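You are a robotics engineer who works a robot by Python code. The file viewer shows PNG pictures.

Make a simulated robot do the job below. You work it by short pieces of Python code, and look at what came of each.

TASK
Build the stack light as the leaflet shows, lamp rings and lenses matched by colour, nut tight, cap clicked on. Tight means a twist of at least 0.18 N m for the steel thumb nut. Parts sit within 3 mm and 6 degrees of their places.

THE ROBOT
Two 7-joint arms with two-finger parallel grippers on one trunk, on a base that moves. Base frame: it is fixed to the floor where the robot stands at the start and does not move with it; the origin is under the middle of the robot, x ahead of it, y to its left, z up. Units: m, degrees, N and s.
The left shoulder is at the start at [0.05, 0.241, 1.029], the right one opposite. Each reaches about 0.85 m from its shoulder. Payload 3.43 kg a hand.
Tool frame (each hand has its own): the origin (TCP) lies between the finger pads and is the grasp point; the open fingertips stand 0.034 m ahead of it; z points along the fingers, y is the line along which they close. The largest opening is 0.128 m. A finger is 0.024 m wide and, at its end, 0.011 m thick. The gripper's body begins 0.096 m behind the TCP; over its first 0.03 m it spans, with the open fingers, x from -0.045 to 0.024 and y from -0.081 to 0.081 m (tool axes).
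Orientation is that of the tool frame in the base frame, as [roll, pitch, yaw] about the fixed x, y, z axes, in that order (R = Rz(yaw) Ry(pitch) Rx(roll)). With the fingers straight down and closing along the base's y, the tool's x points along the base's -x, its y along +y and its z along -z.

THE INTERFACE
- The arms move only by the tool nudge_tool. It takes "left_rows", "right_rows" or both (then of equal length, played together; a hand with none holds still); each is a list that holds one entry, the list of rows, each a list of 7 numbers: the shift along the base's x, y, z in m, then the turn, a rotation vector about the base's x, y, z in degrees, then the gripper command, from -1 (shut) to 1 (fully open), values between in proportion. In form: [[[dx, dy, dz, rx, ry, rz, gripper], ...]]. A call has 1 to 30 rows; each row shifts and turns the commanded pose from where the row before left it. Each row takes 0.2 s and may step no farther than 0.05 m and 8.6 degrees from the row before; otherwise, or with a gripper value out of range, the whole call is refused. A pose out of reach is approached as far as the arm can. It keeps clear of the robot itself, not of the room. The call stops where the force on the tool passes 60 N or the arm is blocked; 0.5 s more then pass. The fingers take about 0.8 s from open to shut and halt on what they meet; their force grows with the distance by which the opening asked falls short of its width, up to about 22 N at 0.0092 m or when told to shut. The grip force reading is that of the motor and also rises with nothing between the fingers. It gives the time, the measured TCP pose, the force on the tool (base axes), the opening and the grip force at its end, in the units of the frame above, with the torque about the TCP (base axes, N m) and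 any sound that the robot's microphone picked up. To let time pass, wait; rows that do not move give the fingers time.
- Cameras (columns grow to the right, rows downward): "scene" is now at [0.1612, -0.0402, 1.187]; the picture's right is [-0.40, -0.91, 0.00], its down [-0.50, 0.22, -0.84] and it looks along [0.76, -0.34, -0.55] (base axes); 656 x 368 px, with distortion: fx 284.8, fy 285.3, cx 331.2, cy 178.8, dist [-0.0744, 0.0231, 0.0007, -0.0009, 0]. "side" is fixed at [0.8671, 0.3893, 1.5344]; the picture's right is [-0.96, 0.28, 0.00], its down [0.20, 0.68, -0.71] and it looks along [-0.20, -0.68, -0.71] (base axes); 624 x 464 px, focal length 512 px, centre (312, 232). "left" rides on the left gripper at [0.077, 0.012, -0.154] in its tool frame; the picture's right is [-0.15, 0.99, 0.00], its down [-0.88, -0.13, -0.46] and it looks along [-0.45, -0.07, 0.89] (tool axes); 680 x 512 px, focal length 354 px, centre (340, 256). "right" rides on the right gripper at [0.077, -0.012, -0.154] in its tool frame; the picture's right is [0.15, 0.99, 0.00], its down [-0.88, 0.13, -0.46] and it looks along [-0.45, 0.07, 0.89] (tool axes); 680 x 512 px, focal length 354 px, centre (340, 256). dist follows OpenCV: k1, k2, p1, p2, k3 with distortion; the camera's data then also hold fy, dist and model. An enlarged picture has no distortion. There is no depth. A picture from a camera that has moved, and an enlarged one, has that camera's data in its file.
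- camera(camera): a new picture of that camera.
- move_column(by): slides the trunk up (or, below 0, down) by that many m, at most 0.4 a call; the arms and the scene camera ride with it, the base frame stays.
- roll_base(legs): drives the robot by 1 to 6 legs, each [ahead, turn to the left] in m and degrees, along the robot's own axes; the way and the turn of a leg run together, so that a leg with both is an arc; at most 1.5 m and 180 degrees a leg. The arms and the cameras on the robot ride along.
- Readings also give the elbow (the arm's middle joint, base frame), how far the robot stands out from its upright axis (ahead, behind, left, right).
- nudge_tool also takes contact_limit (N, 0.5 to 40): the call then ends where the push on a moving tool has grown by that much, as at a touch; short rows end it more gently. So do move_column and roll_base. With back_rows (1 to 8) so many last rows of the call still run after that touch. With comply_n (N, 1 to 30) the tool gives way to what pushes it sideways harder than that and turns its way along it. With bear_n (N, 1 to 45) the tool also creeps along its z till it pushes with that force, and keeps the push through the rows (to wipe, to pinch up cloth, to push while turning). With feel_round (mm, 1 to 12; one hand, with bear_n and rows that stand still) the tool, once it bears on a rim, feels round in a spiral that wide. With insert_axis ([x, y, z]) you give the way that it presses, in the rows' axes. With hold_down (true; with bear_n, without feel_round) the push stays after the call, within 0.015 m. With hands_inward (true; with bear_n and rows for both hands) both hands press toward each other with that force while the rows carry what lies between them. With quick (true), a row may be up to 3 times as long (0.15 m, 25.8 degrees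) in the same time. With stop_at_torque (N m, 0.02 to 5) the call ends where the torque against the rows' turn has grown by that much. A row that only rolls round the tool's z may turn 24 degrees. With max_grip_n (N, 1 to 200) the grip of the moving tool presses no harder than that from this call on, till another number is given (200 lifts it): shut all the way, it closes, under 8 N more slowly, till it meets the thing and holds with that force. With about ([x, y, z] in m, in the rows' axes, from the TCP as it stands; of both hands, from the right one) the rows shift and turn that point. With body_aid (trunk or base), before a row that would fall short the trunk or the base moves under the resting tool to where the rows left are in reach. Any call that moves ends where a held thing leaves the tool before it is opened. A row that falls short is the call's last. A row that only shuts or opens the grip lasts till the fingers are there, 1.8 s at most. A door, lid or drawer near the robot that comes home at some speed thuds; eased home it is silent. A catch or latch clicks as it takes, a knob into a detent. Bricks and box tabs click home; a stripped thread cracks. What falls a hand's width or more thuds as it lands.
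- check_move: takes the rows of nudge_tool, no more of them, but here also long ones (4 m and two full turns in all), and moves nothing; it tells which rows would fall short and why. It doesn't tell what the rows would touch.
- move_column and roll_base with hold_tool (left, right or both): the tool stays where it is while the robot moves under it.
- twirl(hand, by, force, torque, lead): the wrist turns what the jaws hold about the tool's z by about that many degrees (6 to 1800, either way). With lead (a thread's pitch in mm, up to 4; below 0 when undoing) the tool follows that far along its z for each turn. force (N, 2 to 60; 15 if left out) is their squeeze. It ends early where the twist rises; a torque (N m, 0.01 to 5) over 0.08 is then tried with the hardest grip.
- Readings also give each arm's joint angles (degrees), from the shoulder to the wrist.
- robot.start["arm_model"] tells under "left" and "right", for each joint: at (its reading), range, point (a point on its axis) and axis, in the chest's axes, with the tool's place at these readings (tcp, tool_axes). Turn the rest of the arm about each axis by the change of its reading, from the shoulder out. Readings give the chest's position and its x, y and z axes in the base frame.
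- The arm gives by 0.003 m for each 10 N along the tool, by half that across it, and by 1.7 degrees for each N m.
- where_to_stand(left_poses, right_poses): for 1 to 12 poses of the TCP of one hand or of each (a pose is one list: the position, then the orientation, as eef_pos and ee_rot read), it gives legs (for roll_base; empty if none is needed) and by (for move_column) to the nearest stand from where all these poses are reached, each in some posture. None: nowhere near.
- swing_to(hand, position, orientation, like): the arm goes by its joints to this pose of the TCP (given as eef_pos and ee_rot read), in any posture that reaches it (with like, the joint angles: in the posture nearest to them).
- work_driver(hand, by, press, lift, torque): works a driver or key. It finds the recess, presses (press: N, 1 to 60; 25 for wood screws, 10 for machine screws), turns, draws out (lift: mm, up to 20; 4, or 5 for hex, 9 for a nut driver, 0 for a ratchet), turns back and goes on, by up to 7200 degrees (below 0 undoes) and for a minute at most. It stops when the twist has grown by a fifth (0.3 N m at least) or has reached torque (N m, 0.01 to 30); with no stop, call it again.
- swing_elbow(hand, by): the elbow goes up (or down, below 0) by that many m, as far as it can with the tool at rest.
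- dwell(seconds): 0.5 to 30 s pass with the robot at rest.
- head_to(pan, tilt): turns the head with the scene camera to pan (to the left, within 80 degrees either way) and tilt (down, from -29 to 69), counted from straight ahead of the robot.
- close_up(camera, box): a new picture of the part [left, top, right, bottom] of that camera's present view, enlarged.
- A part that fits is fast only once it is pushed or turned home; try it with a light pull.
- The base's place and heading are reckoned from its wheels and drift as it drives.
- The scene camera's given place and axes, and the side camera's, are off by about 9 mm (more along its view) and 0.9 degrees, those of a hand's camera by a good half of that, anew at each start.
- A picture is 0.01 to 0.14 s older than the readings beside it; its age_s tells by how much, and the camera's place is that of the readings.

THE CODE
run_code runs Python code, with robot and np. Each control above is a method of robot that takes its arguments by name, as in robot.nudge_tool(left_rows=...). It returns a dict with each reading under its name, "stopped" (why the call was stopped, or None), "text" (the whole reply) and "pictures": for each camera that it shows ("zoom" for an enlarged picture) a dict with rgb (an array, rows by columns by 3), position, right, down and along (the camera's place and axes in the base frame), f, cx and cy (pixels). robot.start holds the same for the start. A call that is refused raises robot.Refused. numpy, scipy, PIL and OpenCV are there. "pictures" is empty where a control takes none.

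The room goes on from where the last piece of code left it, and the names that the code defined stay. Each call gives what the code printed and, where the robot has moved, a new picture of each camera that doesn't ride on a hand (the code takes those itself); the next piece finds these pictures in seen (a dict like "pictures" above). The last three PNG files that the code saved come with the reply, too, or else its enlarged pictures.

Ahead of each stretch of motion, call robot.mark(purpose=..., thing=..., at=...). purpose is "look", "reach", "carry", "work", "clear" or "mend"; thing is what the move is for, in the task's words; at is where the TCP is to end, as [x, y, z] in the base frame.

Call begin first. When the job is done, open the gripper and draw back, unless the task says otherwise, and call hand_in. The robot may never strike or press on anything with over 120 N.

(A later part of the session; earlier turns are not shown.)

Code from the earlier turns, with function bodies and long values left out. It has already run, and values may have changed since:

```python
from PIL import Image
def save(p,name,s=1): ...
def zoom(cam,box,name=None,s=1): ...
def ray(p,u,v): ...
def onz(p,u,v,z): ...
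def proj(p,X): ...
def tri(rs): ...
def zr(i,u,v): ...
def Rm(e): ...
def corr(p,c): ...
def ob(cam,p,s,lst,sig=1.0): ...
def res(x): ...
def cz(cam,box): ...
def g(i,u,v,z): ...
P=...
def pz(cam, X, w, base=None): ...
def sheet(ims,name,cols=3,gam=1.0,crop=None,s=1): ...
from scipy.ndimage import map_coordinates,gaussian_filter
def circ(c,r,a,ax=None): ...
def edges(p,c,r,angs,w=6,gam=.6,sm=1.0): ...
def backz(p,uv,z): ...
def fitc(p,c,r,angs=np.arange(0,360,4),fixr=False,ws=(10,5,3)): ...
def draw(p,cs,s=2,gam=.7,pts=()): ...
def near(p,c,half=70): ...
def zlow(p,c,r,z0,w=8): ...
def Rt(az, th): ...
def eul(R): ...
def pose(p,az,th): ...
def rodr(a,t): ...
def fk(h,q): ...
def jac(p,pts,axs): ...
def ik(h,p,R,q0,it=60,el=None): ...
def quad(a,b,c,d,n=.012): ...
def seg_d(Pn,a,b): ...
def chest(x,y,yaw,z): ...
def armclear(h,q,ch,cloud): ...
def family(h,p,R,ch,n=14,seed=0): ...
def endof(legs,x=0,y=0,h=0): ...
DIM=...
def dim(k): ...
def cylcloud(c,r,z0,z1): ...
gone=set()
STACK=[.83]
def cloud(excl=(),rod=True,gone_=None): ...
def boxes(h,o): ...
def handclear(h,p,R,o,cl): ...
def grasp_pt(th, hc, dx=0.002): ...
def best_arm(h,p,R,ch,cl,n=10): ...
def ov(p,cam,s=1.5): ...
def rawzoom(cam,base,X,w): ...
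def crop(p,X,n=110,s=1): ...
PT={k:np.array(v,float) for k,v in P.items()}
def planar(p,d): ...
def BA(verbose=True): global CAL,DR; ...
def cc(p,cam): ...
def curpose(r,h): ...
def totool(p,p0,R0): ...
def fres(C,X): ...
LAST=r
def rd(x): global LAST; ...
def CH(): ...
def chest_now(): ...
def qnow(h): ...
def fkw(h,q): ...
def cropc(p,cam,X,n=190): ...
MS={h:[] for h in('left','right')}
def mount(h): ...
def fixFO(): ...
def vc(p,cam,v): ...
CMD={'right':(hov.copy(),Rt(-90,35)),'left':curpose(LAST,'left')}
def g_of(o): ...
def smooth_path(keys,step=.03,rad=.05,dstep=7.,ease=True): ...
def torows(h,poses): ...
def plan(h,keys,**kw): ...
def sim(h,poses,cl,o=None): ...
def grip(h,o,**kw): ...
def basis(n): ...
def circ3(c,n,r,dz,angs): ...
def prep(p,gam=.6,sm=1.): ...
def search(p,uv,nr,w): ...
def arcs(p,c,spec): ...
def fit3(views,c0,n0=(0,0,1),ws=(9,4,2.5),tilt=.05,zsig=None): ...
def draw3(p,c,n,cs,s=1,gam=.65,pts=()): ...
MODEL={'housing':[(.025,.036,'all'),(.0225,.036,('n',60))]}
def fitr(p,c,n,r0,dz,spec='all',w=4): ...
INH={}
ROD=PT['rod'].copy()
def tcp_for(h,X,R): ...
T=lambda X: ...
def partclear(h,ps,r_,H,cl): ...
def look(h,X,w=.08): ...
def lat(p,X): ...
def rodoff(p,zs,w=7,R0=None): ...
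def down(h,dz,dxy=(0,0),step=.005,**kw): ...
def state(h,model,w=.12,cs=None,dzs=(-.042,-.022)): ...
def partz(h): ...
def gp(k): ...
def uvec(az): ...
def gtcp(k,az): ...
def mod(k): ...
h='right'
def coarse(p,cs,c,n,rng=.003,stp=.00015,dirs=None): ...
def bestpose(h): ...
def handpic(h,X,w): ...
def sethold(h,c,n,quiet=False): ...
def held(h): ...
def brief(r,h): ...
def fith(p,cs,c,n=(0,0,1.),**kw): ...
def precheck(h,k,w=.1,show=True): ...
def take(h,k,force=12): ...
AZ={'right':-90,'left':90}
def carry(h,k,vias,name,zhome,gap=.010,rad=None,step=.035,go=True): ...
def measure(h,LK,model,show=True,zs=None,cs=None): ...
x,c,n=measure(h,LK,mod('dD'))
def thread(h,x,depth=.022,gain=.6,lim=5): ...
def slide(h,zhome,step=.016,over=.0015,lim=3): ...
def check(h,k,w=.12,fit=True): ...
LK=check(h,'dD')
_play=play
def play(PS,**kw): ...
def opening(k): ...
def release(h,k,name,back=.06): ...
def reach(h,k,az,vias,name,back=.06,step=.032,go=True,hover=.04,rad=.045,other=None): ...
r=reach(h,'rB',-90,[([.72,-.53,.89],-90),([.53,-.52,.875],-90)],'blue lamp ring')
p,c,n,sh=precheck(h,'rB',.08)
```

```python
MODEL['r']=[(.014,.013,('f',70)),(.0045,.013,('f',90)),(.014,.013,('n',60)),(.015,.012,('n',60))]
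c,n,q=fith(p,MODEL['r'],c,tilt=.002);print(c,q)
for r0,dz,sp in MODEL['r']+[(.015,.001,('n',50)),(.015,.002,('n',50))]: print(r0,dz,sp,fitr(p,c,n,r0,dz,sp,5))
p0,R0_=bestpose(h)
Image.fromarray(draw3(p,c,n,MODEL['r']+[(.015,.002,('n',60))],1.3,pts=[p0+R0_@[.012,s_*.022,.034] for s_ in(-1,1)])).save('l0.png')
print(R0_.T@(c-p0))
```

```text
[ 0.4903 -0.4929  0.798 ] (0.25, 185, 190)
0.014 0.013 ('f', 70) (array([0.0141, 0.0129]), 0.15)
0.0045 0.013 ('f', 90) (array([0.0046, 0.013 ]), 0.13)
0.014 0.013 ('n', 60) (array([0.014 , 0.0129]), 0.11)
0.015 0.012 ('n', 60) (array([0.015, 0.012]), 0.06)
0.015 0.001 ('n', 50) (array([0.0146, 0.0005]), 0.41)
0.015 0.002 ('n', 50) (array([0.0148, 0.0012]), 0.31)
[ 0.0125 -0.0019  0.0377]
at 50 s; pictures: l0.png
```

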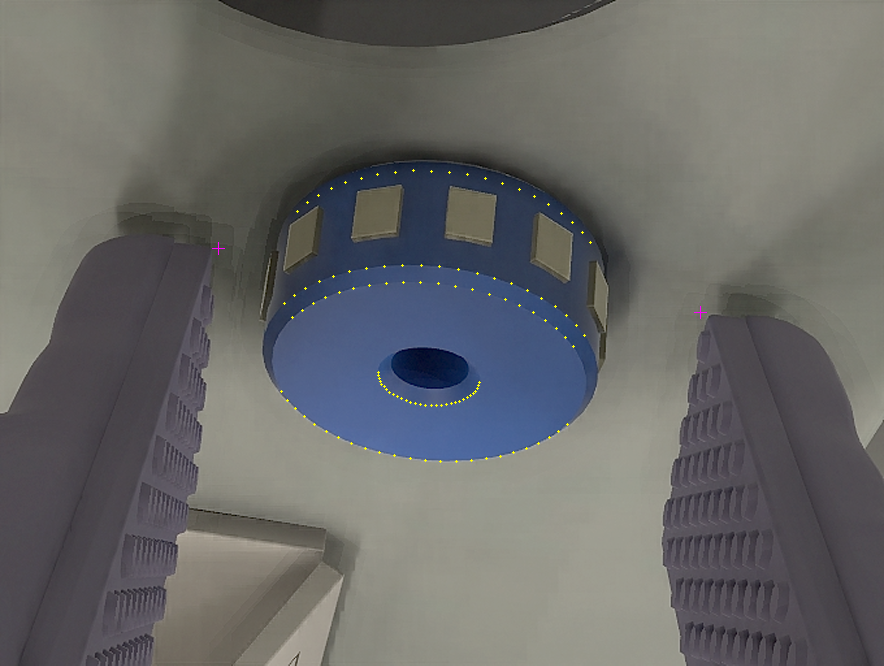

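```python
DIM['r']=(.0155,.013);DIM['d']=(.025,.016);DIM['s']=(.014,.012);DIM['L']=(.025,.035);DIM['lid']=(.025,.016)
c,n=take(h,'rB',10)
r=carry(h,'rB',[([c[0]+.005,c[1]-.01,.88],-90),([.64,-.525,1.05],-90),([.775,-.44,1.11],-90)],'blue lamp ring',.8775,gap=.006)
LK=look(h,ROD+[0,0,-.008],.11);x,c,n=measure(h,LK,mod('rB'))
```

```text
right t 51.7 p [ 0.4868 -0.5044  0.8361] err [-2.  -0.1  0. ] [-0.1 -0.1  0.1] F [-0.01, 0.08, -0.18] open 0.0292 gf 8.1 q [ 19  96 -79 136 -94  23 114] el [ 0.37 -0.82  1.24] 
held [ 0.4878 -0.4931  0.7985] [0.1 0.2] (0.26, 188, 190)
in hand [0.0123 0.0001 0.0372] [-0.5754 -0.0026 -0.8178]
sim right 18 rows; hand 0.018 @ 17 arm 0.125 @ 0 ikerr 0.0011 q [ 69.  38. -43.  96. -83.  96. 145.] min [ 20.  38. -78.  96. -89.  25. 103.] max [ 70. 111. -28. 144. -52. 100. 146.]
part clear [0.023 0.038 0.055 0.056 0.056 0.056 0.057 0.058 0.058 0.051 0.048 0.056 0.077 0.078 0.051 0.024 0.016 0.007]
Traceback (most recent call last):
  File "code46", line 3, in <module>
    r=carry(h,'rB',[([c[0]+.005,c[1]-.01,.88],-90),([.64,-.525,1.05],-90),([.775,-.44,1.11],-90)],'blue lamp ring',.8775,gap=.006)
  File "code41", line 14, in carry
    if min(a[0],b)<.006 or a[1]<.02 or a[2]>.001: raise RuntimeError('too close')
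                                                  ^^^^^^^^^^^^^^^^^^^^^^^^^^^^^^^
RuntimeError: too close
at 52 s; pictures: scene, side, l1.png
```

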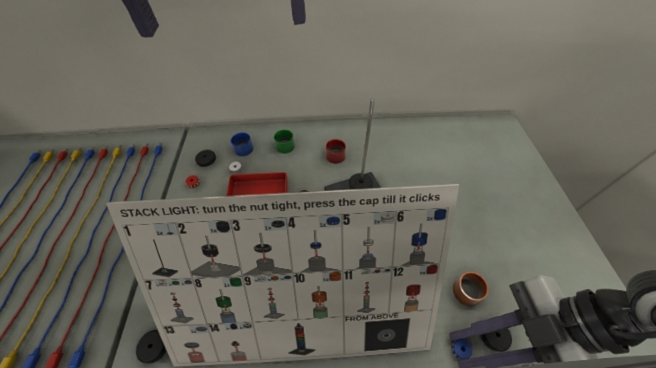

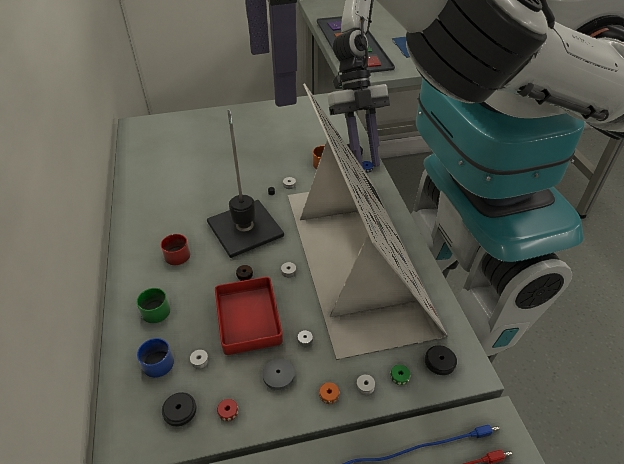

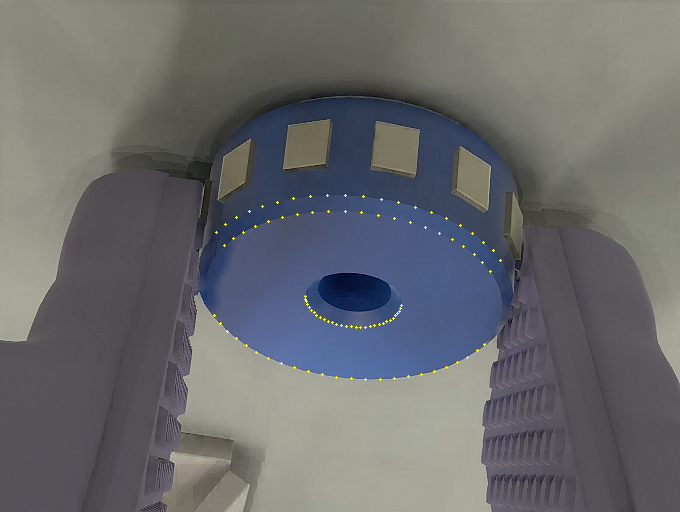

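```python
r=carry(h,'rB',[([c[0]+.012,c[1]-.008,.85],-90),([.65,-.525,.97],-90),([.78,-.44,1.11],-90)],'blue lamp ring',.8775,gap=.006,rad=[.03,.06,.04])
LK=look(h,ROD+[0,0,-.008],.11);x,c,n=measure(h,LK,mod('rB'))
```

```text
sim right 17 rows; hand 0.018 @ 16 arm 0.125 @ 0 ikerr 0.0 q [ 72.  41. -49.  96. -79.  93. 145.] min [ 21.  41. -77.  96. -89.  25. 106.] max [ 73. 104. -41. 140. -62.  96. 145.]
part clear [0.022 0.036 0.042 0.051 0.055 0.062 0.067 0.068 0.066 0.062 0.066 0.082 0.073 0.051 0.025 0.016 0.007]
right t 55.5 p [ 0.797  -0.3826  1.1251] err [ 1.6 -0.8  2.2] [-0.1 -0.1  0.1] F [-0.5, 0.1, -0.5] open 0.0292 gf 8.4 q [ 75  42 -52  96 -77  91 144] el [ 0.61 -0.7   1.18] 
hand fit [ 0.7961 -0.371   1.0864] (0.24, 188, 189)
in hand [0.0123 0.0001 0.0372] [-0.5754 -0.0027 -0.8179]
hand e [-0.9978 -0.0663] part [ 0.77 -0.46  6.99] (0.24, 188, 189) rod [1.02 2.87 0.13] rel -1.75
side e [ 0.9959 -0.0904] part [ 1.89 -2.13  6.98] (0.24, 182, 182) rod [0.   2.93 0.  ] rel 2.08
scene e [0.2831 0.9591] part [0.54 1.46 6.99] (0.55, 37, 49) rod [0.06 2.87 0.07] rel 1.49
OFFSET mm [1.93 0.93] resid [-0.24 -0.24 -0.05] gap 7.0 tilt [0.11 0.18]
at 56 s; pictures: scene, side, l0.png
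```

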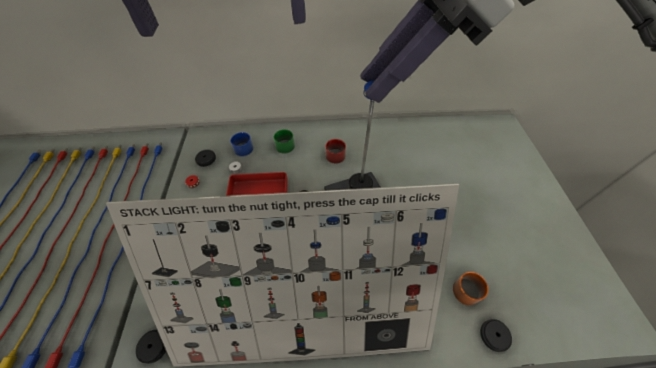

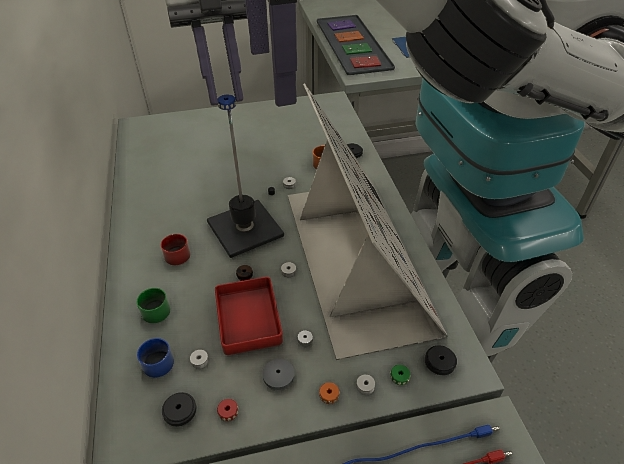

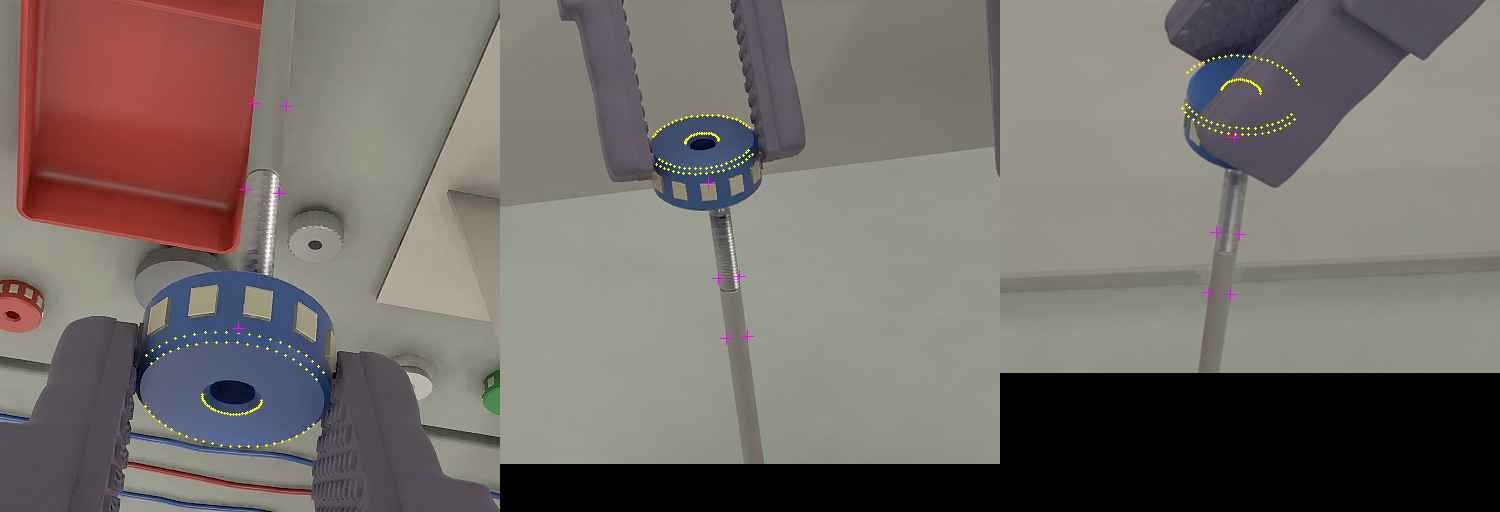

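```python
def threadz(p,off=0.,z0=None,show=False):
    z0=ROD[2]-.025 if z0 is None else z0
    zs=np.arange(z0-.006,z0+.003,.00004);c=ROD+lat(p,ROD)*off;an=arcs(p,c,('n',54));im=prep(p).mean(2)
    X=np.stack([circ([c[0],c[1],z],.003,an) for z in zs]);uv=proj(p,X)
    I=map_coordinates(im,[uv[...,1]-.5,uv[...,0]-.5],order=3,prefilter=False,mode='nearest');g_=np.abs(np.gradient(I,axis=0)).mean(1)
    i=np.argmax(g_>g_.min()+.45*(g_.max()-g_.min()))
    if show: print(np.round(g_[::4]*1e4).astype(int))
    return zs[i]
for k,p in LK.items():
    ro=rodoff(p,np.arange(ROD[2]-.042,ROD[2]-.022,.0005),w=12);print(k,threadz(p,ro[0],show=True))
```

```text
[ 1  1  1  1  1  1  1  1  1  1  1  1  1  1  1  1  1  1  1  1  1  1  1  1  1  1  1  1  1  1  1  1  1  1  1  2  1  3  8 14 21 42 67 67 36 76 98 72 34 13  9 13 14
 11 10 10  9]
hand 1.0549977922252025
[ 1  1  1  0  0  0  0  1  1  1  1  1  1  0  0  0  1  1  1  1  1  1  1  1  1  1  1  1  1  2  3  6 10 13 13 13 28 41 43 34 30 40 44 35 21 10  5  4  3  4  6  8  8
  7  7  6  5]
side 1.0541177922252016
[ 1  1  1  0  1  1  1  0  0  0  0  0  0  0  0  0  0  1  1  1  1  0  1  2  4  8 12 15 15 11  7  9 12 14 15 15 15 13  9  6  3  3  2  2  2  3  2  2  1  1  2  2  3
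  4  4  4  3]
scene 1.0523977922252
at 56 s; pictures: none, as the robot has not moved
```

```python
def threadz(p,off=0.,z0=None):
    z0=ROD[2]-.0247 if z0 is None else z0
    zs=np.arange(z0-.005,z0+.004,.00004);c=ROD+lat(p,ROD)*off;an=arcs(p,c,('n',54));im=prep(p).mean(2)
    X=np.stack([circ([c[0],c[1],z],.003,an) for z in zs]);uv=proj(p,X)
    I=map_coordinates(im,[uv[...,1]-.5,uv[...,0]-.5],order=3,prefilter=False,mode='nearest');g_=np.abs(np.gradient(I,axis=0)).mean(1)
    gs=gaussian_filter(g_,10);i=gs.argmax();m=abs(zs-zs[i])<.0011;w=np.maximum(g_-.3*g_[m].max(),0)*m
    return float((w*zs).sum()/w.sum())
ZT=threadz(LK['side']);print('ZT',ZT,ROD[2]-ZT)
def measure2(h,LK,model,top,show=True,rr=None):
    c,n=held(h);zs=np.arange(ROD[2]-.045,ROD[2]-.022,.0005)
    c,n,q=fith(LK['hand'],model,c,n);sethold(h,c,n);rays=[];cs={}
    for k in('hand','side'):
        p=LK[k]
        if k=='hand': ck=c
        else: ck=coarse(p,model,c,n,rng=.004,dirs='h');ck,_,q=fit3([(p,model)],ck,n,tilt=.0005,zsig=.0001,ws=(3,2))
        ro=rodoff(p,zs,w=7 if k!='hand' else 14);e=lat(p,ROD);dz=threadz(p,ro[0])-ZT
        sh=-e*ro[0]-[0,0,dz];d=ck+n*top-p['position'];rays.append((p['position']+sh,d/np.linalg.norm(d)));cs[k]=ck
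        print(k,'part',np.round((ck-ROD)*1000,2),q,'rod',np.round(np.array(ro)*1000,2),'dz',round(dz*1000,2))
    X,e=tri(rays);X=X-n*top;print('OFFSET mm',np.round((X-ROD)*1000,2),'miss',e,'tilt',np.round(np.degrees(n[:2]),2))
    ims=[draw3(LK[k],cs[k],n,model) for k in cs]
    p=LK['scene'];ro=rodoff(p,zs)
    ims.append(draw3(p,X+lat(p,ROD)*(ro[0] if ro else 0),n,[(rr or model[0][0],top-.001,'all'),(rr or model[0][0],.003,('n',100))]))
    if show: sheet(ims,'l0.png',3,crop=(90,0,590,512))
    return (X-ROD)[:2],X,n
x,X,n=measure2(h,LK,mod('rB'),.013,rr=.015)
Image.open('l0.png').crop((1100,0,1400,300)).resize((900,900),Image.LANCZOS).save('l1.png')
```

```text
ZT 1.0547630223086824 0.024634769916513477
in hand [0.0123 0.0001 0.0373] [-0.5752 -0.0027 -0.818 ]
hand part [ 0.76 -0.44  6.98] (0.24, 188, 189) rod [1.04 2.87 0.09] dz 0.79
side part [ 1.89 -2.14  6.97] (0.22, 182, 182) rod [0.   2.93 0.  ] dz -0.0
OFFSET mm [ 1.91 -1.82  7.16] miss [0.0, 0.0] tilt [0.11 0.16]
at 56 s; pictures: l0.png, l1.png
```

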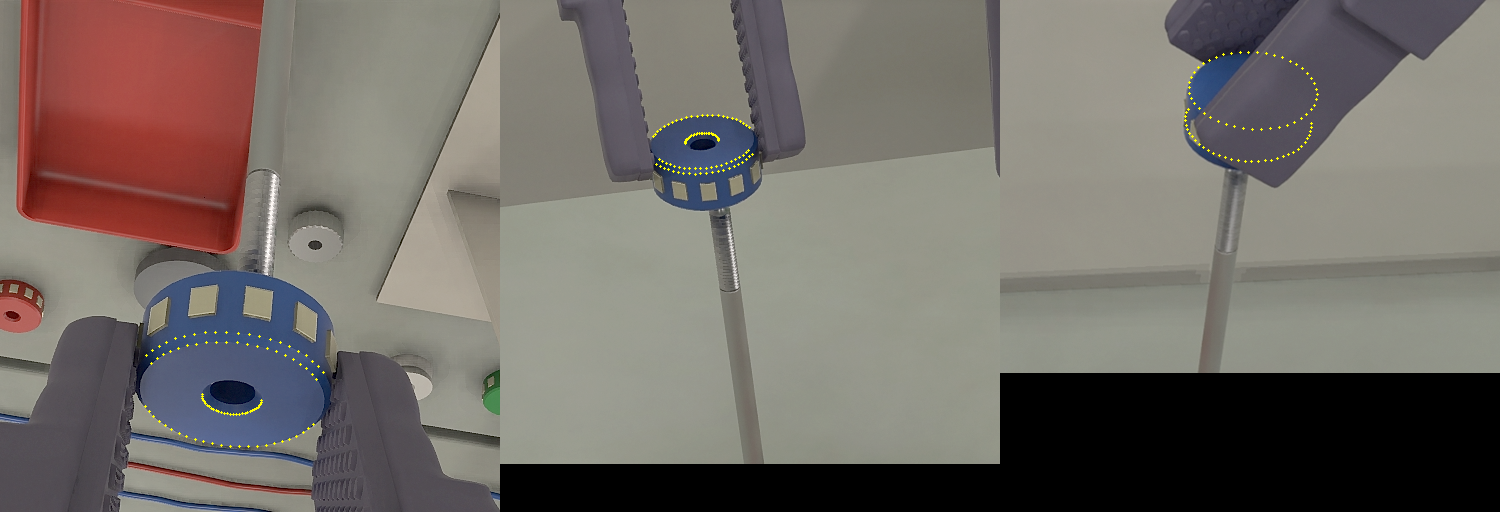

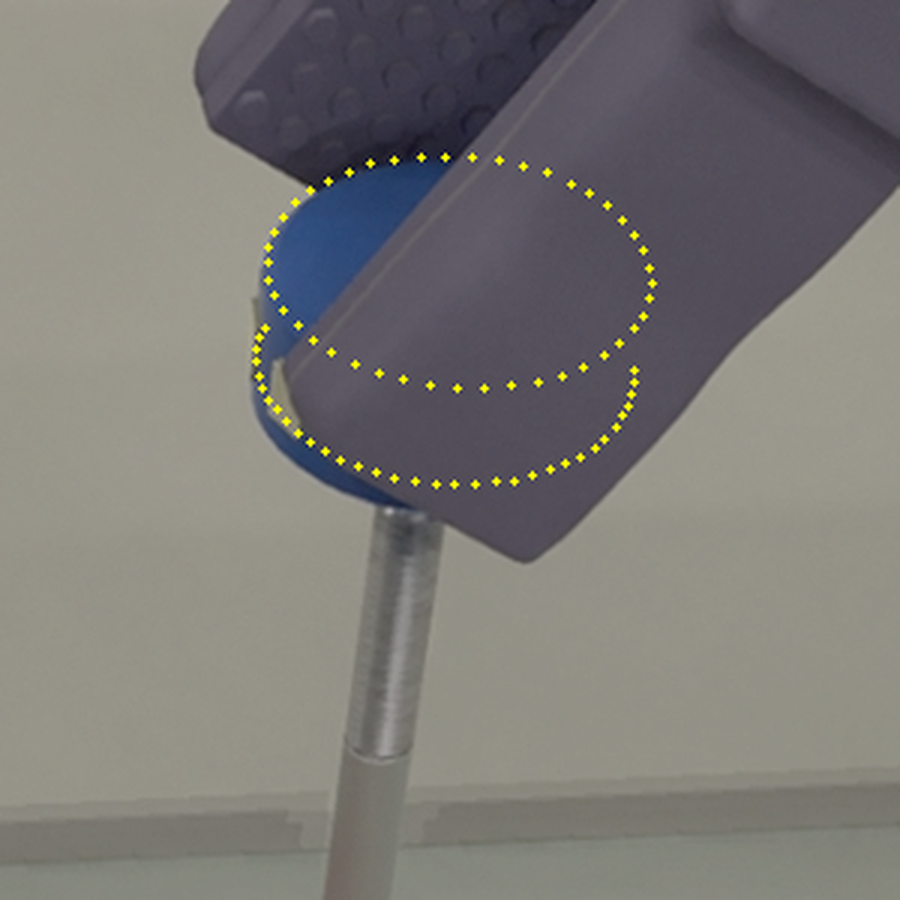

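```python
play=_play
def anchor(h,X,gain=.8):
    e=X-(CMD[h][0]+CMD[h][1]@INH[h][0]);CMD[h]=(CMD[h][0]+gain*e,CMD[h][1])
def thread(h,X,depth=.022,lim=5):
    anchor(h,X);c=CMD[h][0]+CMD[h][1]@INH[h][0];d=ROD-c
    return down(h,c[2]-ROD[2]+depth,d[:2],step=.0045,contact_limit=lim)
X=X+[0,.0002,0]
r=thread(h,X)
if not r['stopped']:
    r=slide(h,.8775)
LK=check(h,'rB')
```

```text
right t 57.3 p [ 0.7953 -0.3819  1.0958] err [-0.1 -0.1  0.8] [-0.1 -0.1  0.1] F [0.4, -0.6, 0.3] open 0.0292 gf 8.7 q [ 72  43 -53  98 -79  88 143] el [ 0.6  -0.71  1.16] 
right t 60.3 p [ 0.7939 -0.3804  0.9213] err [-1.5  1.4  0.5] [-0.1 -0.4  0. ] F [2.4, -1.6, 0.8] open 0.0292 gf 8.4 q [ 54  44 -60  95 -90  71 131] el [ 0.57 -0.71  1.1 ] 
right t 61.2 p [ 0.7943 -0.3811  0.915 ] err [-1.1  0.7  1.5] [-0.1 -0.5 -0. ] F [2.4, -1.9, 3.3] open 0.0292 gf 8.4 q [ 53  44 -60  95 -90  70 130] el [ 0.57 -0.71  1.09] 
part at [ 0.7952 -0.3703  0.8763] home 0.8775
check [ 0.7952 -0.3708  0.8764] [0.2 0.3] (0.24, 160, 164)
at 61 s; pictures: scene, side, l0.png
```

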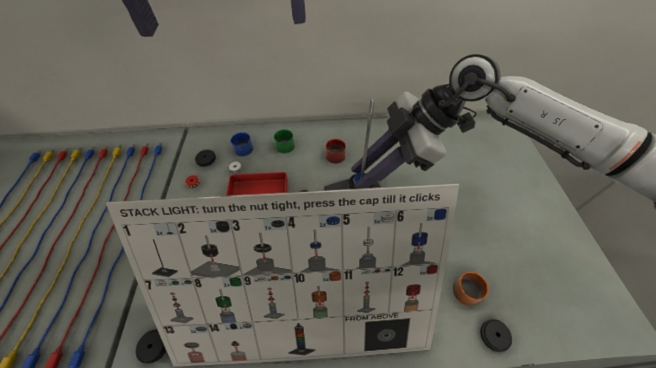

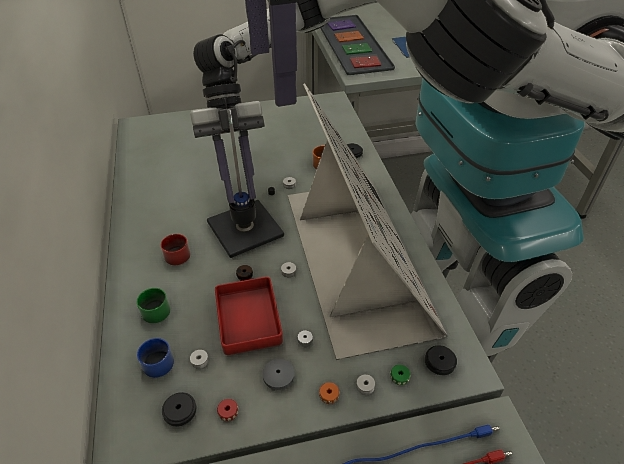

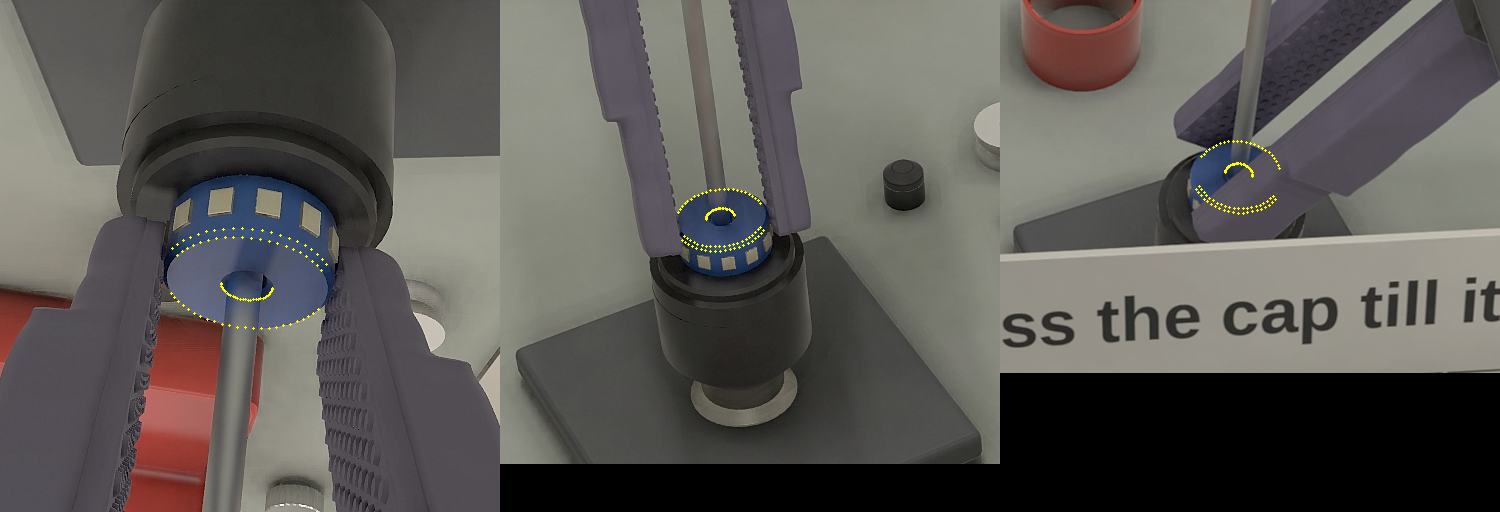

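```python
CMD[h]=(CMD[h][0]+[-.0009,.0009,0],CMD[h][1])
STACK[0]=.89
r=release(h,'rB','blue lamp ring')
r=reach(h,'sD',-90,[([.715,-.49,.885],-90)],'first white spacer',back=.05,step=.025)
p,c,n,sh=precheck(h,'sD',.08)
```

```text
right t 62.0 p [ 0.7933 -0.3799  0.9136] err [-1.2  1.   0.1] [0.  0.2 0.2] F [1.07, -1.07, 1.45] open 0.0445 gf 0.0 q [ 53  44 -60  95 -89  70 130] el [ 0.56 -0.71  1.09] 
sim right 10 rows; hand 0.006 @ 9 arm 0.111 @ 2 ikerr 0.0 q [ 31.  70. -59. 110. -82.  54. 113.] min [ 31.  52. -59.  97. -84.  54. 113.] max [ 51.  73. -54. 113. -78.  72. 125.]
right t 65.0 p [ 0.6717 -0.4972  0.8363] err [-1.4  0.3  0.3] [-0.2  0.2  0.3] F [0.8, 0.1, 0.5] open 0.0407 gf 0.0 q [ 31  70 -59 110 -83  54 113] el [ 0.44 -0.8   1.13] 
sD seen [ 0.6736 -0.4858  0.7992] (0.02, 90, 90) in tool [ 0.0116 -0.001   0.0369] want [0.011  0.     0.0369] shift [ 1.  -0.5 -0.4]
at 65 s; pictures: scene, side, l0.png
```

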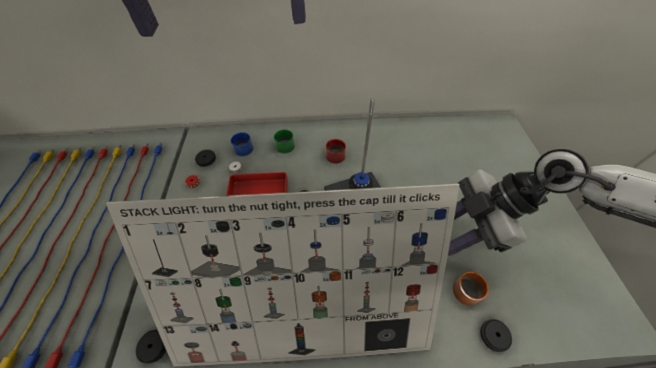

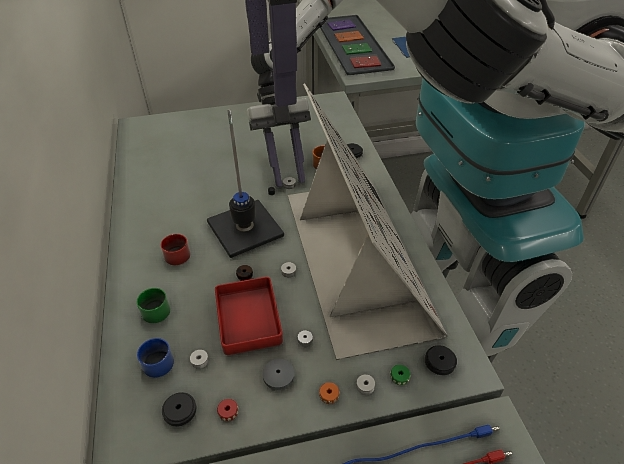

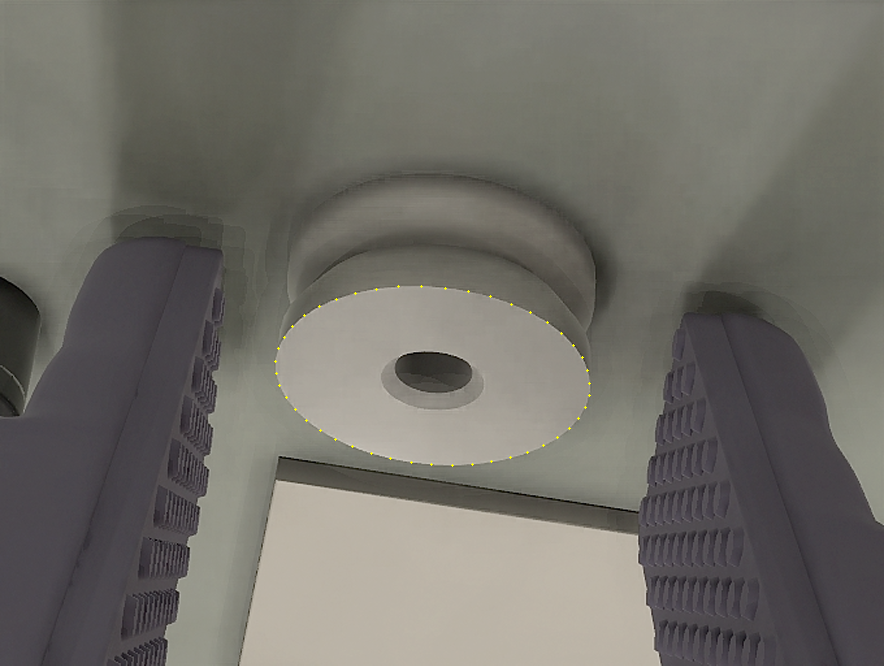

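```python
c,n=take(h,'sD',10)
r=carry(h,'sD',[([c[0]+.012,c[1]-.008,.87],-90),([.775,-.44,1.11],-90)],'first white spacer',.8905,gap=.006)
LK=look(h,ROD+[0,0,-.008],.11);x,X,n=measure2(h,LK,mod('sD'),.012)
```

```text
right t 66.2 p [ 0.6721 -0.4961  0.8378] err [-1.   1.4  1.8] [-0.2  0.2  0.3] F [0.1, 0.07, 0.19] open 0.0273 gf 8.6 q [ 31  70 -59 110 -83  54 114] el [ 0.44 -0.8   1.13] 
held [ 0.6726 -0.4854  0.7986] [-0.  -0.1] (0.02, 82, 85)
in hand [0.0121 0.0001 0.0378] [-0.5706  0.0026 -0.8212]
sim right 13 rows; hand 0.015 @ 0 arm 0.107 @ 3 ikerr 0.0 q [ 74.  42. -51.  96. -78.  91. 145.] min [ 32.  42. -57.  96. -81.  56. 114.] max [ 75.  74. -46. 114. -71.  95. 145.]
part clear [0.024 0.038 0.067 0.098 0.104 0.097 0.09  0.081 0.069 0.053 0.026 0.017 0.007]
right t 69.2 p [ 0.7951 -0.3803  1.1222] err [-0.3  1.9 -1.1] [0.  0.  0.1] F [-1.2, -0.5, -0.9] open 0.0273 gf 7.8 q [ 74  42 -51  97 -78  91 145] el [ 0.61 -0.71  1.18] 
in hand [0.0121 0.0001 0.0378] [-0.5703  0.0021 -0.8215]
hand part [-0.12  0.67  5.67] (0.04, 79, 84) rod [-0.57  2.87  0.12] dz -1.27
side part [-0.62  2.28  5.66] (0.25, 72, 80) rod [0.   2.93 0.  ] dz -0.0
OFFSET mm [-0.7   2.4   5.74] miss [0.0001, 0.0001] tilt [-0.12 -0.23]
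at 69 s; pictures: scene, side, l1.png, l0.png
```

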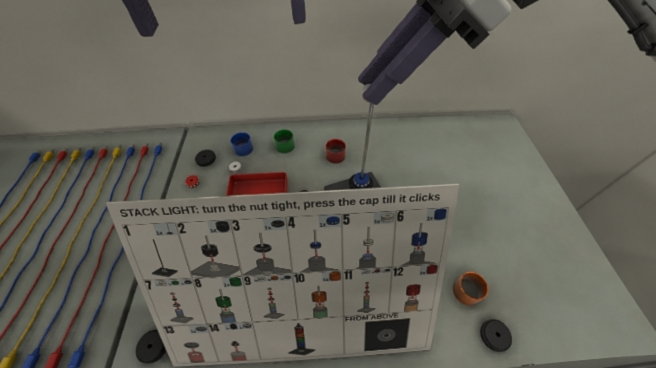

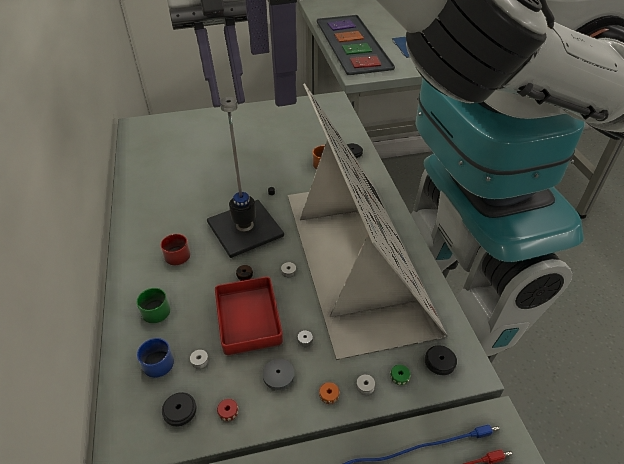

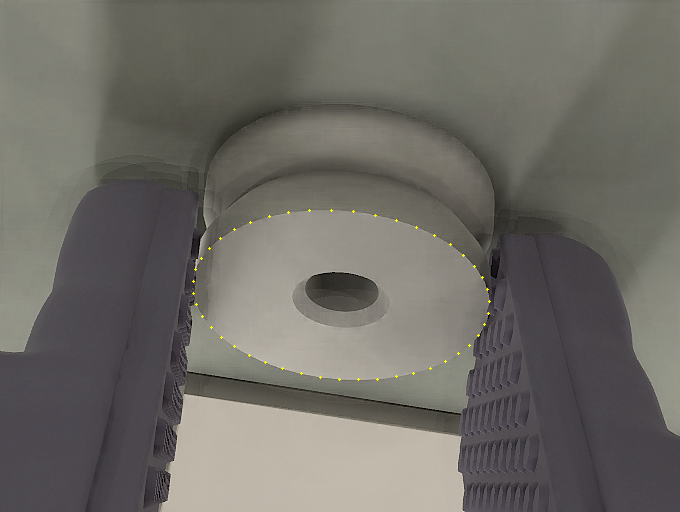

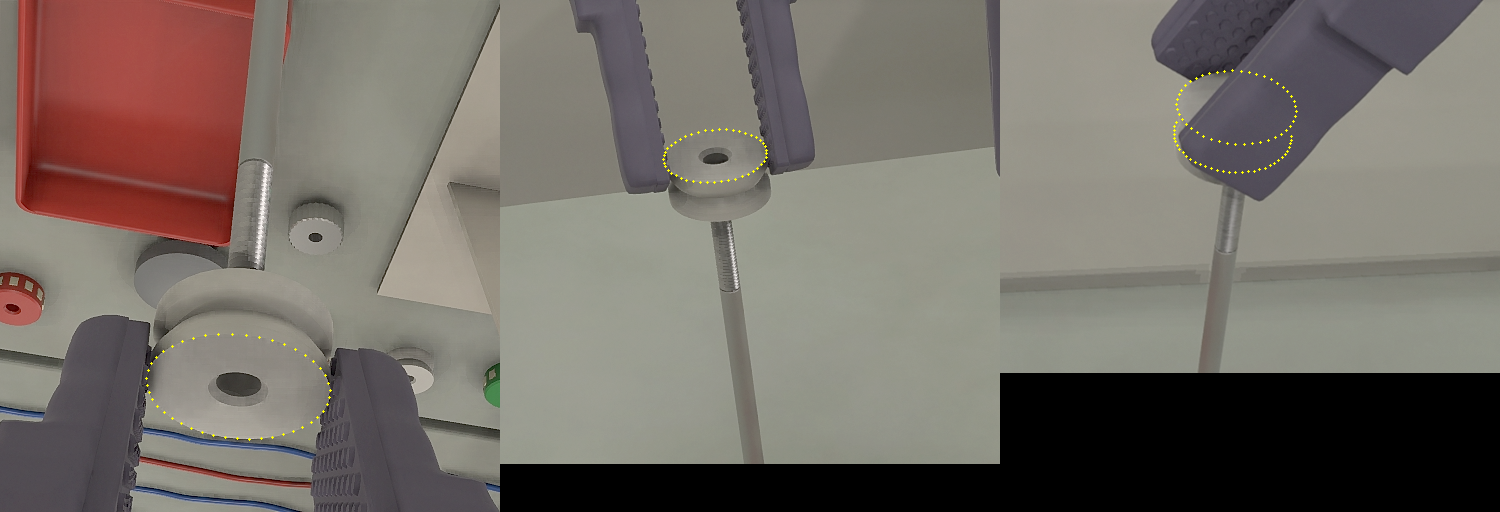

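```python
def align(h,k,X,top,rr=None):
    for it in range(2):
        if np.linalg.norm((X-ROD)[:2])<.0014: break
        anchor(h,X,.85);c=CMD[h][0]+CMD[h][1]@INH[h][0]
        down(h,max(c[2]-ROD[2]-.0032,.0002),(ROD-c)[:2],step=.002)
        LK=look(h,ROD+[0,0,-.008],.11 if dim(k)[0]<.02 else .12);x,X,n=measure2(h,LK,mod(k),top,rr=rr)
    return X
def thread(h,X,depth=.022,lim=5):
    anchor(h,X,.6);c=CMD[h][0]+CMD[h][1]@INH[h][0];d=ROD-c
    return down(h,c[2]-ROD[2]+depth,d[:2],step=.0045,contact_limit=lim)
def slide(h,zhome,step=.016,over=.0015,lim=3):
    z=held(h)[0][2]
    if z-zhome>.012:
        ps=plan(h,[(CMD[h][0]-[0,0,z-zhome-.006],None,None)],step=step);r=play({h:ps})
        if r['stopped']: return r
    F=np.array(LAST[h+'_force'][:2]);dxy=F*.0003 if np.linalg.norm(F)>1.5 else np.zeros(2)
    CMD[h]=(CMD[h][0]-[*dxy,0],CMD[h][1])
    r=down(h,held(h)[0][2]-zhome+over,dxy,step=.0025,contact_limit=lim)
    print('part at',held(h)[0],'home',zhome);return r
X=align(h,'sD',X,.012)
r=thread(h,X)
if not r['stopped']:
    r=slide(h,.8905)
LK=check(h,'sD')
```

```text
right t 69.8 p [ 0.7957 -0.3823  1.12  ] err [ 0.3  0.  -0.5] [ 0.1 -0.  -0. ] F [0.5, -0.5, -0.2] open 0.0273 gf 8.1 q [ 74  42 -51  96 -78  91 144] el [ 0.61 -0.71  1.17] 
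in hand [0.0121 0.0001 0.0377] [-0.5706  0.0021 -0.8213]
hand part [ 0.09 -0.07  3.13] (0.04, 80, 81) rod [0.25 2.9  0.11] dz 0.09
side part [ 0.45 -1.13  3.13] (0.24, 77, 80) rod [0.   2.93 0.  ] dz -0.03
OFFSET mm [ 0.44 -0.65  3.44] miss [0.0001, 0.0001] tilt [-0.12 -0.26]
right t 71.5 p [ 0.7962 -0.3826  1.0972] err [ 0.8 -0.4  2. ] [ 0.2 -0.  -0. ] F [-0.5, 2.1, 1.1] open 0.0273 gf 8.1 q [ 71  43 -52  98 -79  88 143] el [ 0.6  -0.71  1.16] 
right t 74.3 p [ 0.7945 -0.3827  0.9349] err [-0.9 -0.5  1.2] [ 0.1 -0.1 -0.1] F [-1.2, 2.2, 0.5] open 0.0273 gf 8.4 q [ 54  44 -58  96 -89  73 131] el [ 0.57 -0.71  1.1 ] 
right t 75.7 p [ 0.7951 -0.3817  0.9279] err [-0.3  0.5  0. ] [ 0.  -0.1  0. ] F [0.2, 0.8, 1.2] open 0.0273 gf 8.5 q [ 53  44 -58  95 -89  72 131] el [ 0.57 -0.71  1.1 ] STOP stopped in row 3 (right hand): the force on the tool changed by as much as was asked; the 
part at [ 0.7953 -0.3703  0.8901] home 0.8905
check [ 0.7952 -0.3694  0.8901] [ 0.1 -0.3] (0.19, 78, 82)
at 76 s; pictures: scene, side, l0.png
```

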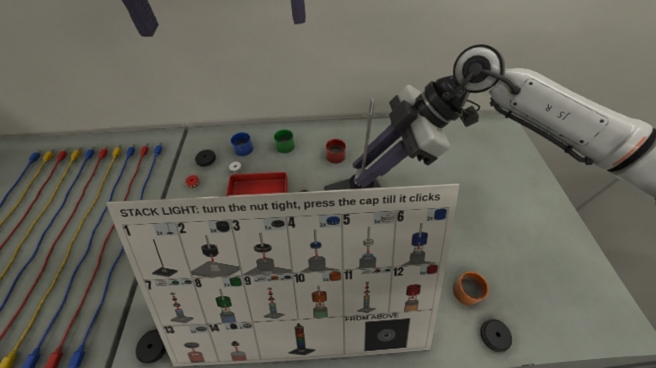

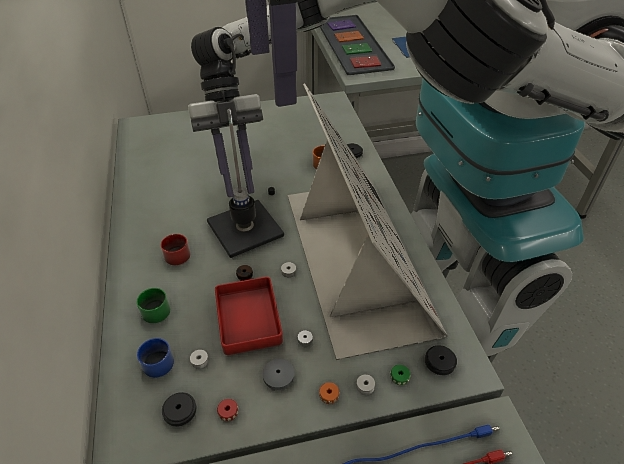

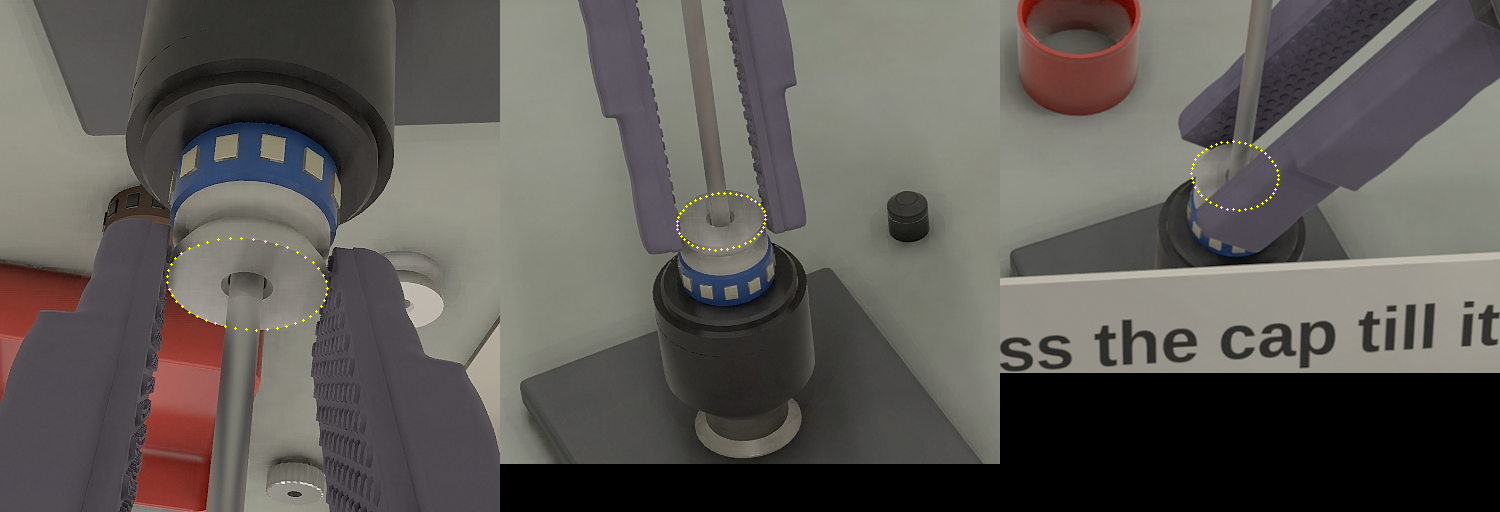

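```python
STACK[0]=.903
r=release(h,'sD','first white spacer')
R=Rt(-90,35);t=gtcp('dC',-90);g=g_of(opening('dC'))
ps=plan(h,[(CMD[h][0]+[0,-.06,.015],None,None),(np.array([.70,-.545,.91])-R@gp('dC'),R,g),(t+[0.01,-.005,.055],R,g)],step=.032,rad=.045)
a=sim(h,ps[2:],cloud(['dC']))
robot.mark(purpose='reach',thing='second black disc',at=t.tolist())
r=play({h:ps})
c=chest_now();cl=cloud(['LB'])
for az in(115,125,135):
    R=Rt(az,35);hov=gtcp('LB',az)+[0,0,.075]+uvec(az)*.02
    for q in family('left',hov,R,c,14):
        qd=np.degrees(q)
        if qd[2]>0 or qd[5]<0 or qd[0]<60: continue
        q0=qnow('left');m=[];zs=[]
        for t_ in np.linspace(0,1,25):
            qq=q0+(q-q0)*t_;p,RR,W=fkw('left',qq);m.append((handclear('left',p,RR,.128,cl),armclear('left',qq,c,cl)[0]));zs.append(p)
        print(az,np.round(qd),W[3],np.min(m,0),np.min(zs,0),np.max(zs,0))
```

```text
right t 76.5 p [ 0.795  -0.3818  0.9277] err [-0.4  0.4 -0.2] [ 0.  -0.1  0. ] F [-0.04, 0.22, 0.53] open 0.0414 gf 0.0 q [ 53  44 -58  95 -89  72 131] el [ 0.57 -0.71  1.1 ] 
sim right 13 rows; hand 0.026 @ 12 arm 0.125 @ 0 ikerr 0.0001 q [ 24. 111. -74. 133. -54.  34.  79.] min [ 24.  54. -74.  97. -82.  34.  79.] max [ 51. 111. -50. 133. -54.  75. 124.]
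right t 80.0 p [ 0.508  -0.5746  0.8927] err [-1.3  0.  -0. ] [-0.1  0.  -0.2] F [0.4, 0.1, -0.2] open 0.0664 gf 0.0 q [ 24 111 -74 133 -54  33  79] el [ 0.34 -0.81  1.31] 
115 [ 75.  31. -82.  48. -70.  60. 122.] [0.6271 0.1152 1.1597] [0.047  0.1043] [ 0.7499 -0.2128  0.9192] [ 0.9737 -0.0736  1.2513]
115 [ 78.  31. -89.  48. -64.  58. 121.] [0.6292 0.1159 1.1701] [0.0473 0.1089] [ 0.7499 -0.2131  0.9192] [ 0.9737 -0.0736  1.2513]
115 [ 76.  31. -83.  48. -69.  60. 122.] [0.6274 0.1153 1.161 ] [0.0471 0.1048] [ 0.7499 -0.2128  0.9192] [ 0.9737 -0.0736  1.2513]
115 [  96.   24. -139.   48.  -12.   47.  102.] [0.6486 0.0864 1.2436] [0.0473 0.1251] [ 0.7499 -0.229   0.9192] [ 0.9737 -0.0736  1.2513]
115 [ 80.  31. -94.  48. -59.  56. 119.] [0.6309 0.1158 1.1785] [0.0473 0.1125] [ 0.7499 -0.2136  0.9192] [ 0.9737 -0.0736  1.2513]
125 [ 75.  36. -85.  61. -77.  52. 140.] [0.6138 0.1389 1.1635] [0.0526 0.1073] [ 0.7499 -0.2115  0.9192] [ 0.9686 -0.0766  1.2513]
125 [ 79.  36. -93.  61. -71.  49. 139.] [0.617  0.1391 1.178 ] [0.053  0.1122] [ 0.7499 -0.212   0.9192] [ 0.9686 -0.0766  1.2513]
125 [ 73.  35. -80.  61. -81.  54. 141.] [0.6116 0.1377 1.1526] [0.0523 0.1032] [ 0.7499 -0.2114  0.9192] [ 0.9686 -0.0766  1.2513]
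125 [ 103.   24. -147.   61.   -7.   33.  110.] [0.6438 0.09   1.2742] [0.0558 0.1341] [ 0.7499 -0.244   0.9193] [ 0.9687 -0.0766  1.2513]
125 [ 78.  36. -90.  61. -73.  50. 140.] [0.6158 0.1392 1.1728] [0.0528 0.1105] [ 0.7499 -0.2117  0.9192] [ 0.9686 -0.0766  1.2513]
135 [ 77.  39. -90.  70. -86.  46. 161.] [0.6068 0.1515 1.1708] [0.0562 0.1009] [ 0.7499 -0.2092  0.9193] [ 0.9642 -0.0803  1.2513]
135 [ 82.  38. -98.  70. -80.  42. 160.] [0.6111 0.1505 1.1893] [0.0567 0.1059] [ 0.7499 -0.2099  0.9192] [ 0.9641 -0.0803  1.2513]
135 [ 106.   25. -147.   70.  -18.   22.  130.] [0.6384 0.0962 1.2883] [0.0484 0.125 ] [ 0.7499 -0.2489  0.9193] [ 0.9642 -0.0805  1.2513]
135 [ 72.  38. -81.  70. -91.  49. 161.] [0.6029 0.1503 1.1534] [0.056  0.0956] [ 0.7499 -0.2092  0.9192] [ 0.9641 -0.0803  1.2513]
at 80 s; pictures: scene, side
```

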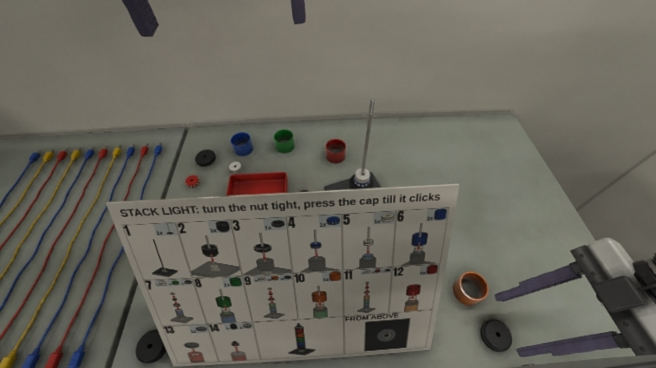

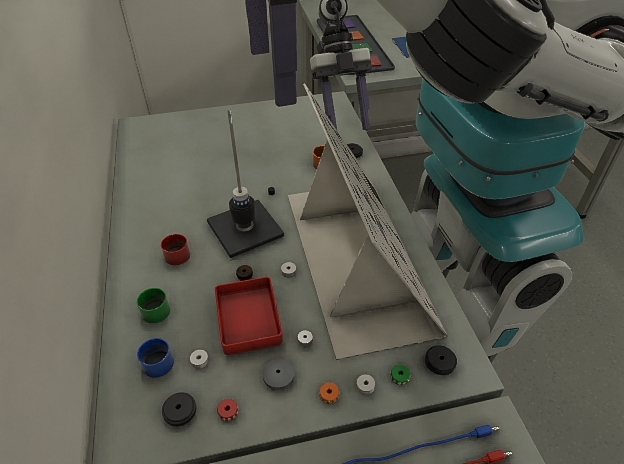

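```python
h='left';R=Rt(120,35);t=gtcp('LB',120);hov=t+[0,0,.075]+uvec(120)*.02
robot.mark(purpose='reach',thing='blue lens',at=t.tolist())
r=rd(robot.swing_to(hand='left',position=hov.tolist(),orientation=eul(R).tolist(),like=[82,33,-98,55,-62,50,128]));CMD[h]=(hov.copy(),R);brief(r,h);brief(r,'right')
L2=robot.camera(camera='left')['pictures']['left'];MS['left'].append(totool(L2,*curpose(r,'left')));print(MS['left'][-1]['position'])
V3=[(k,rawzoom('left',L2,P[k],.075)) for k in['LB','LG','sB','LR','burnt','sC','nut','cap']]
V3=[v for v in V3 if v[1] is not None];print([k for k,p in V3])
Image.fromarray(draw(cc(L2,'left'),[],2,.8,pts=[v for k,v in P.items() if k not in gone]+[PT['rod']])).save('l0.png')
sheet([cropc(p,'left',P[k]) for k,p in V3],'l1.png',4,.65)
```

```text
left t 85.1 p [ 0.9704 -0.0757  0.9191] err [-0.7 -0.7 -0.1] [0.  0.2 0.1] F [0.8, -0.7, 1.1] open 0.1281 gf 0.0 q [ 82  33 -98  55 -60  51 128] el [0.63 0.13 1.19] 
right t 85.1 p [ 0.5084 -0.5749  0.893 ] err [-0.9 -0.3  0.3] [-0.1  0.1 -0.1] F [1.2, -0.4, 0.4] open 0.0664 gf 0.0 q [ 24 111 -74 133 -54  33  79] el [ 0.34 -0.81  1.31] 
[ 0.0798  0.0113 -0.1536]
['LB', 'LG', 'sB', 'LR', 'burnt', 'cap']
at 85 s; pictures: scene, side, l0.png, l1.png
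```

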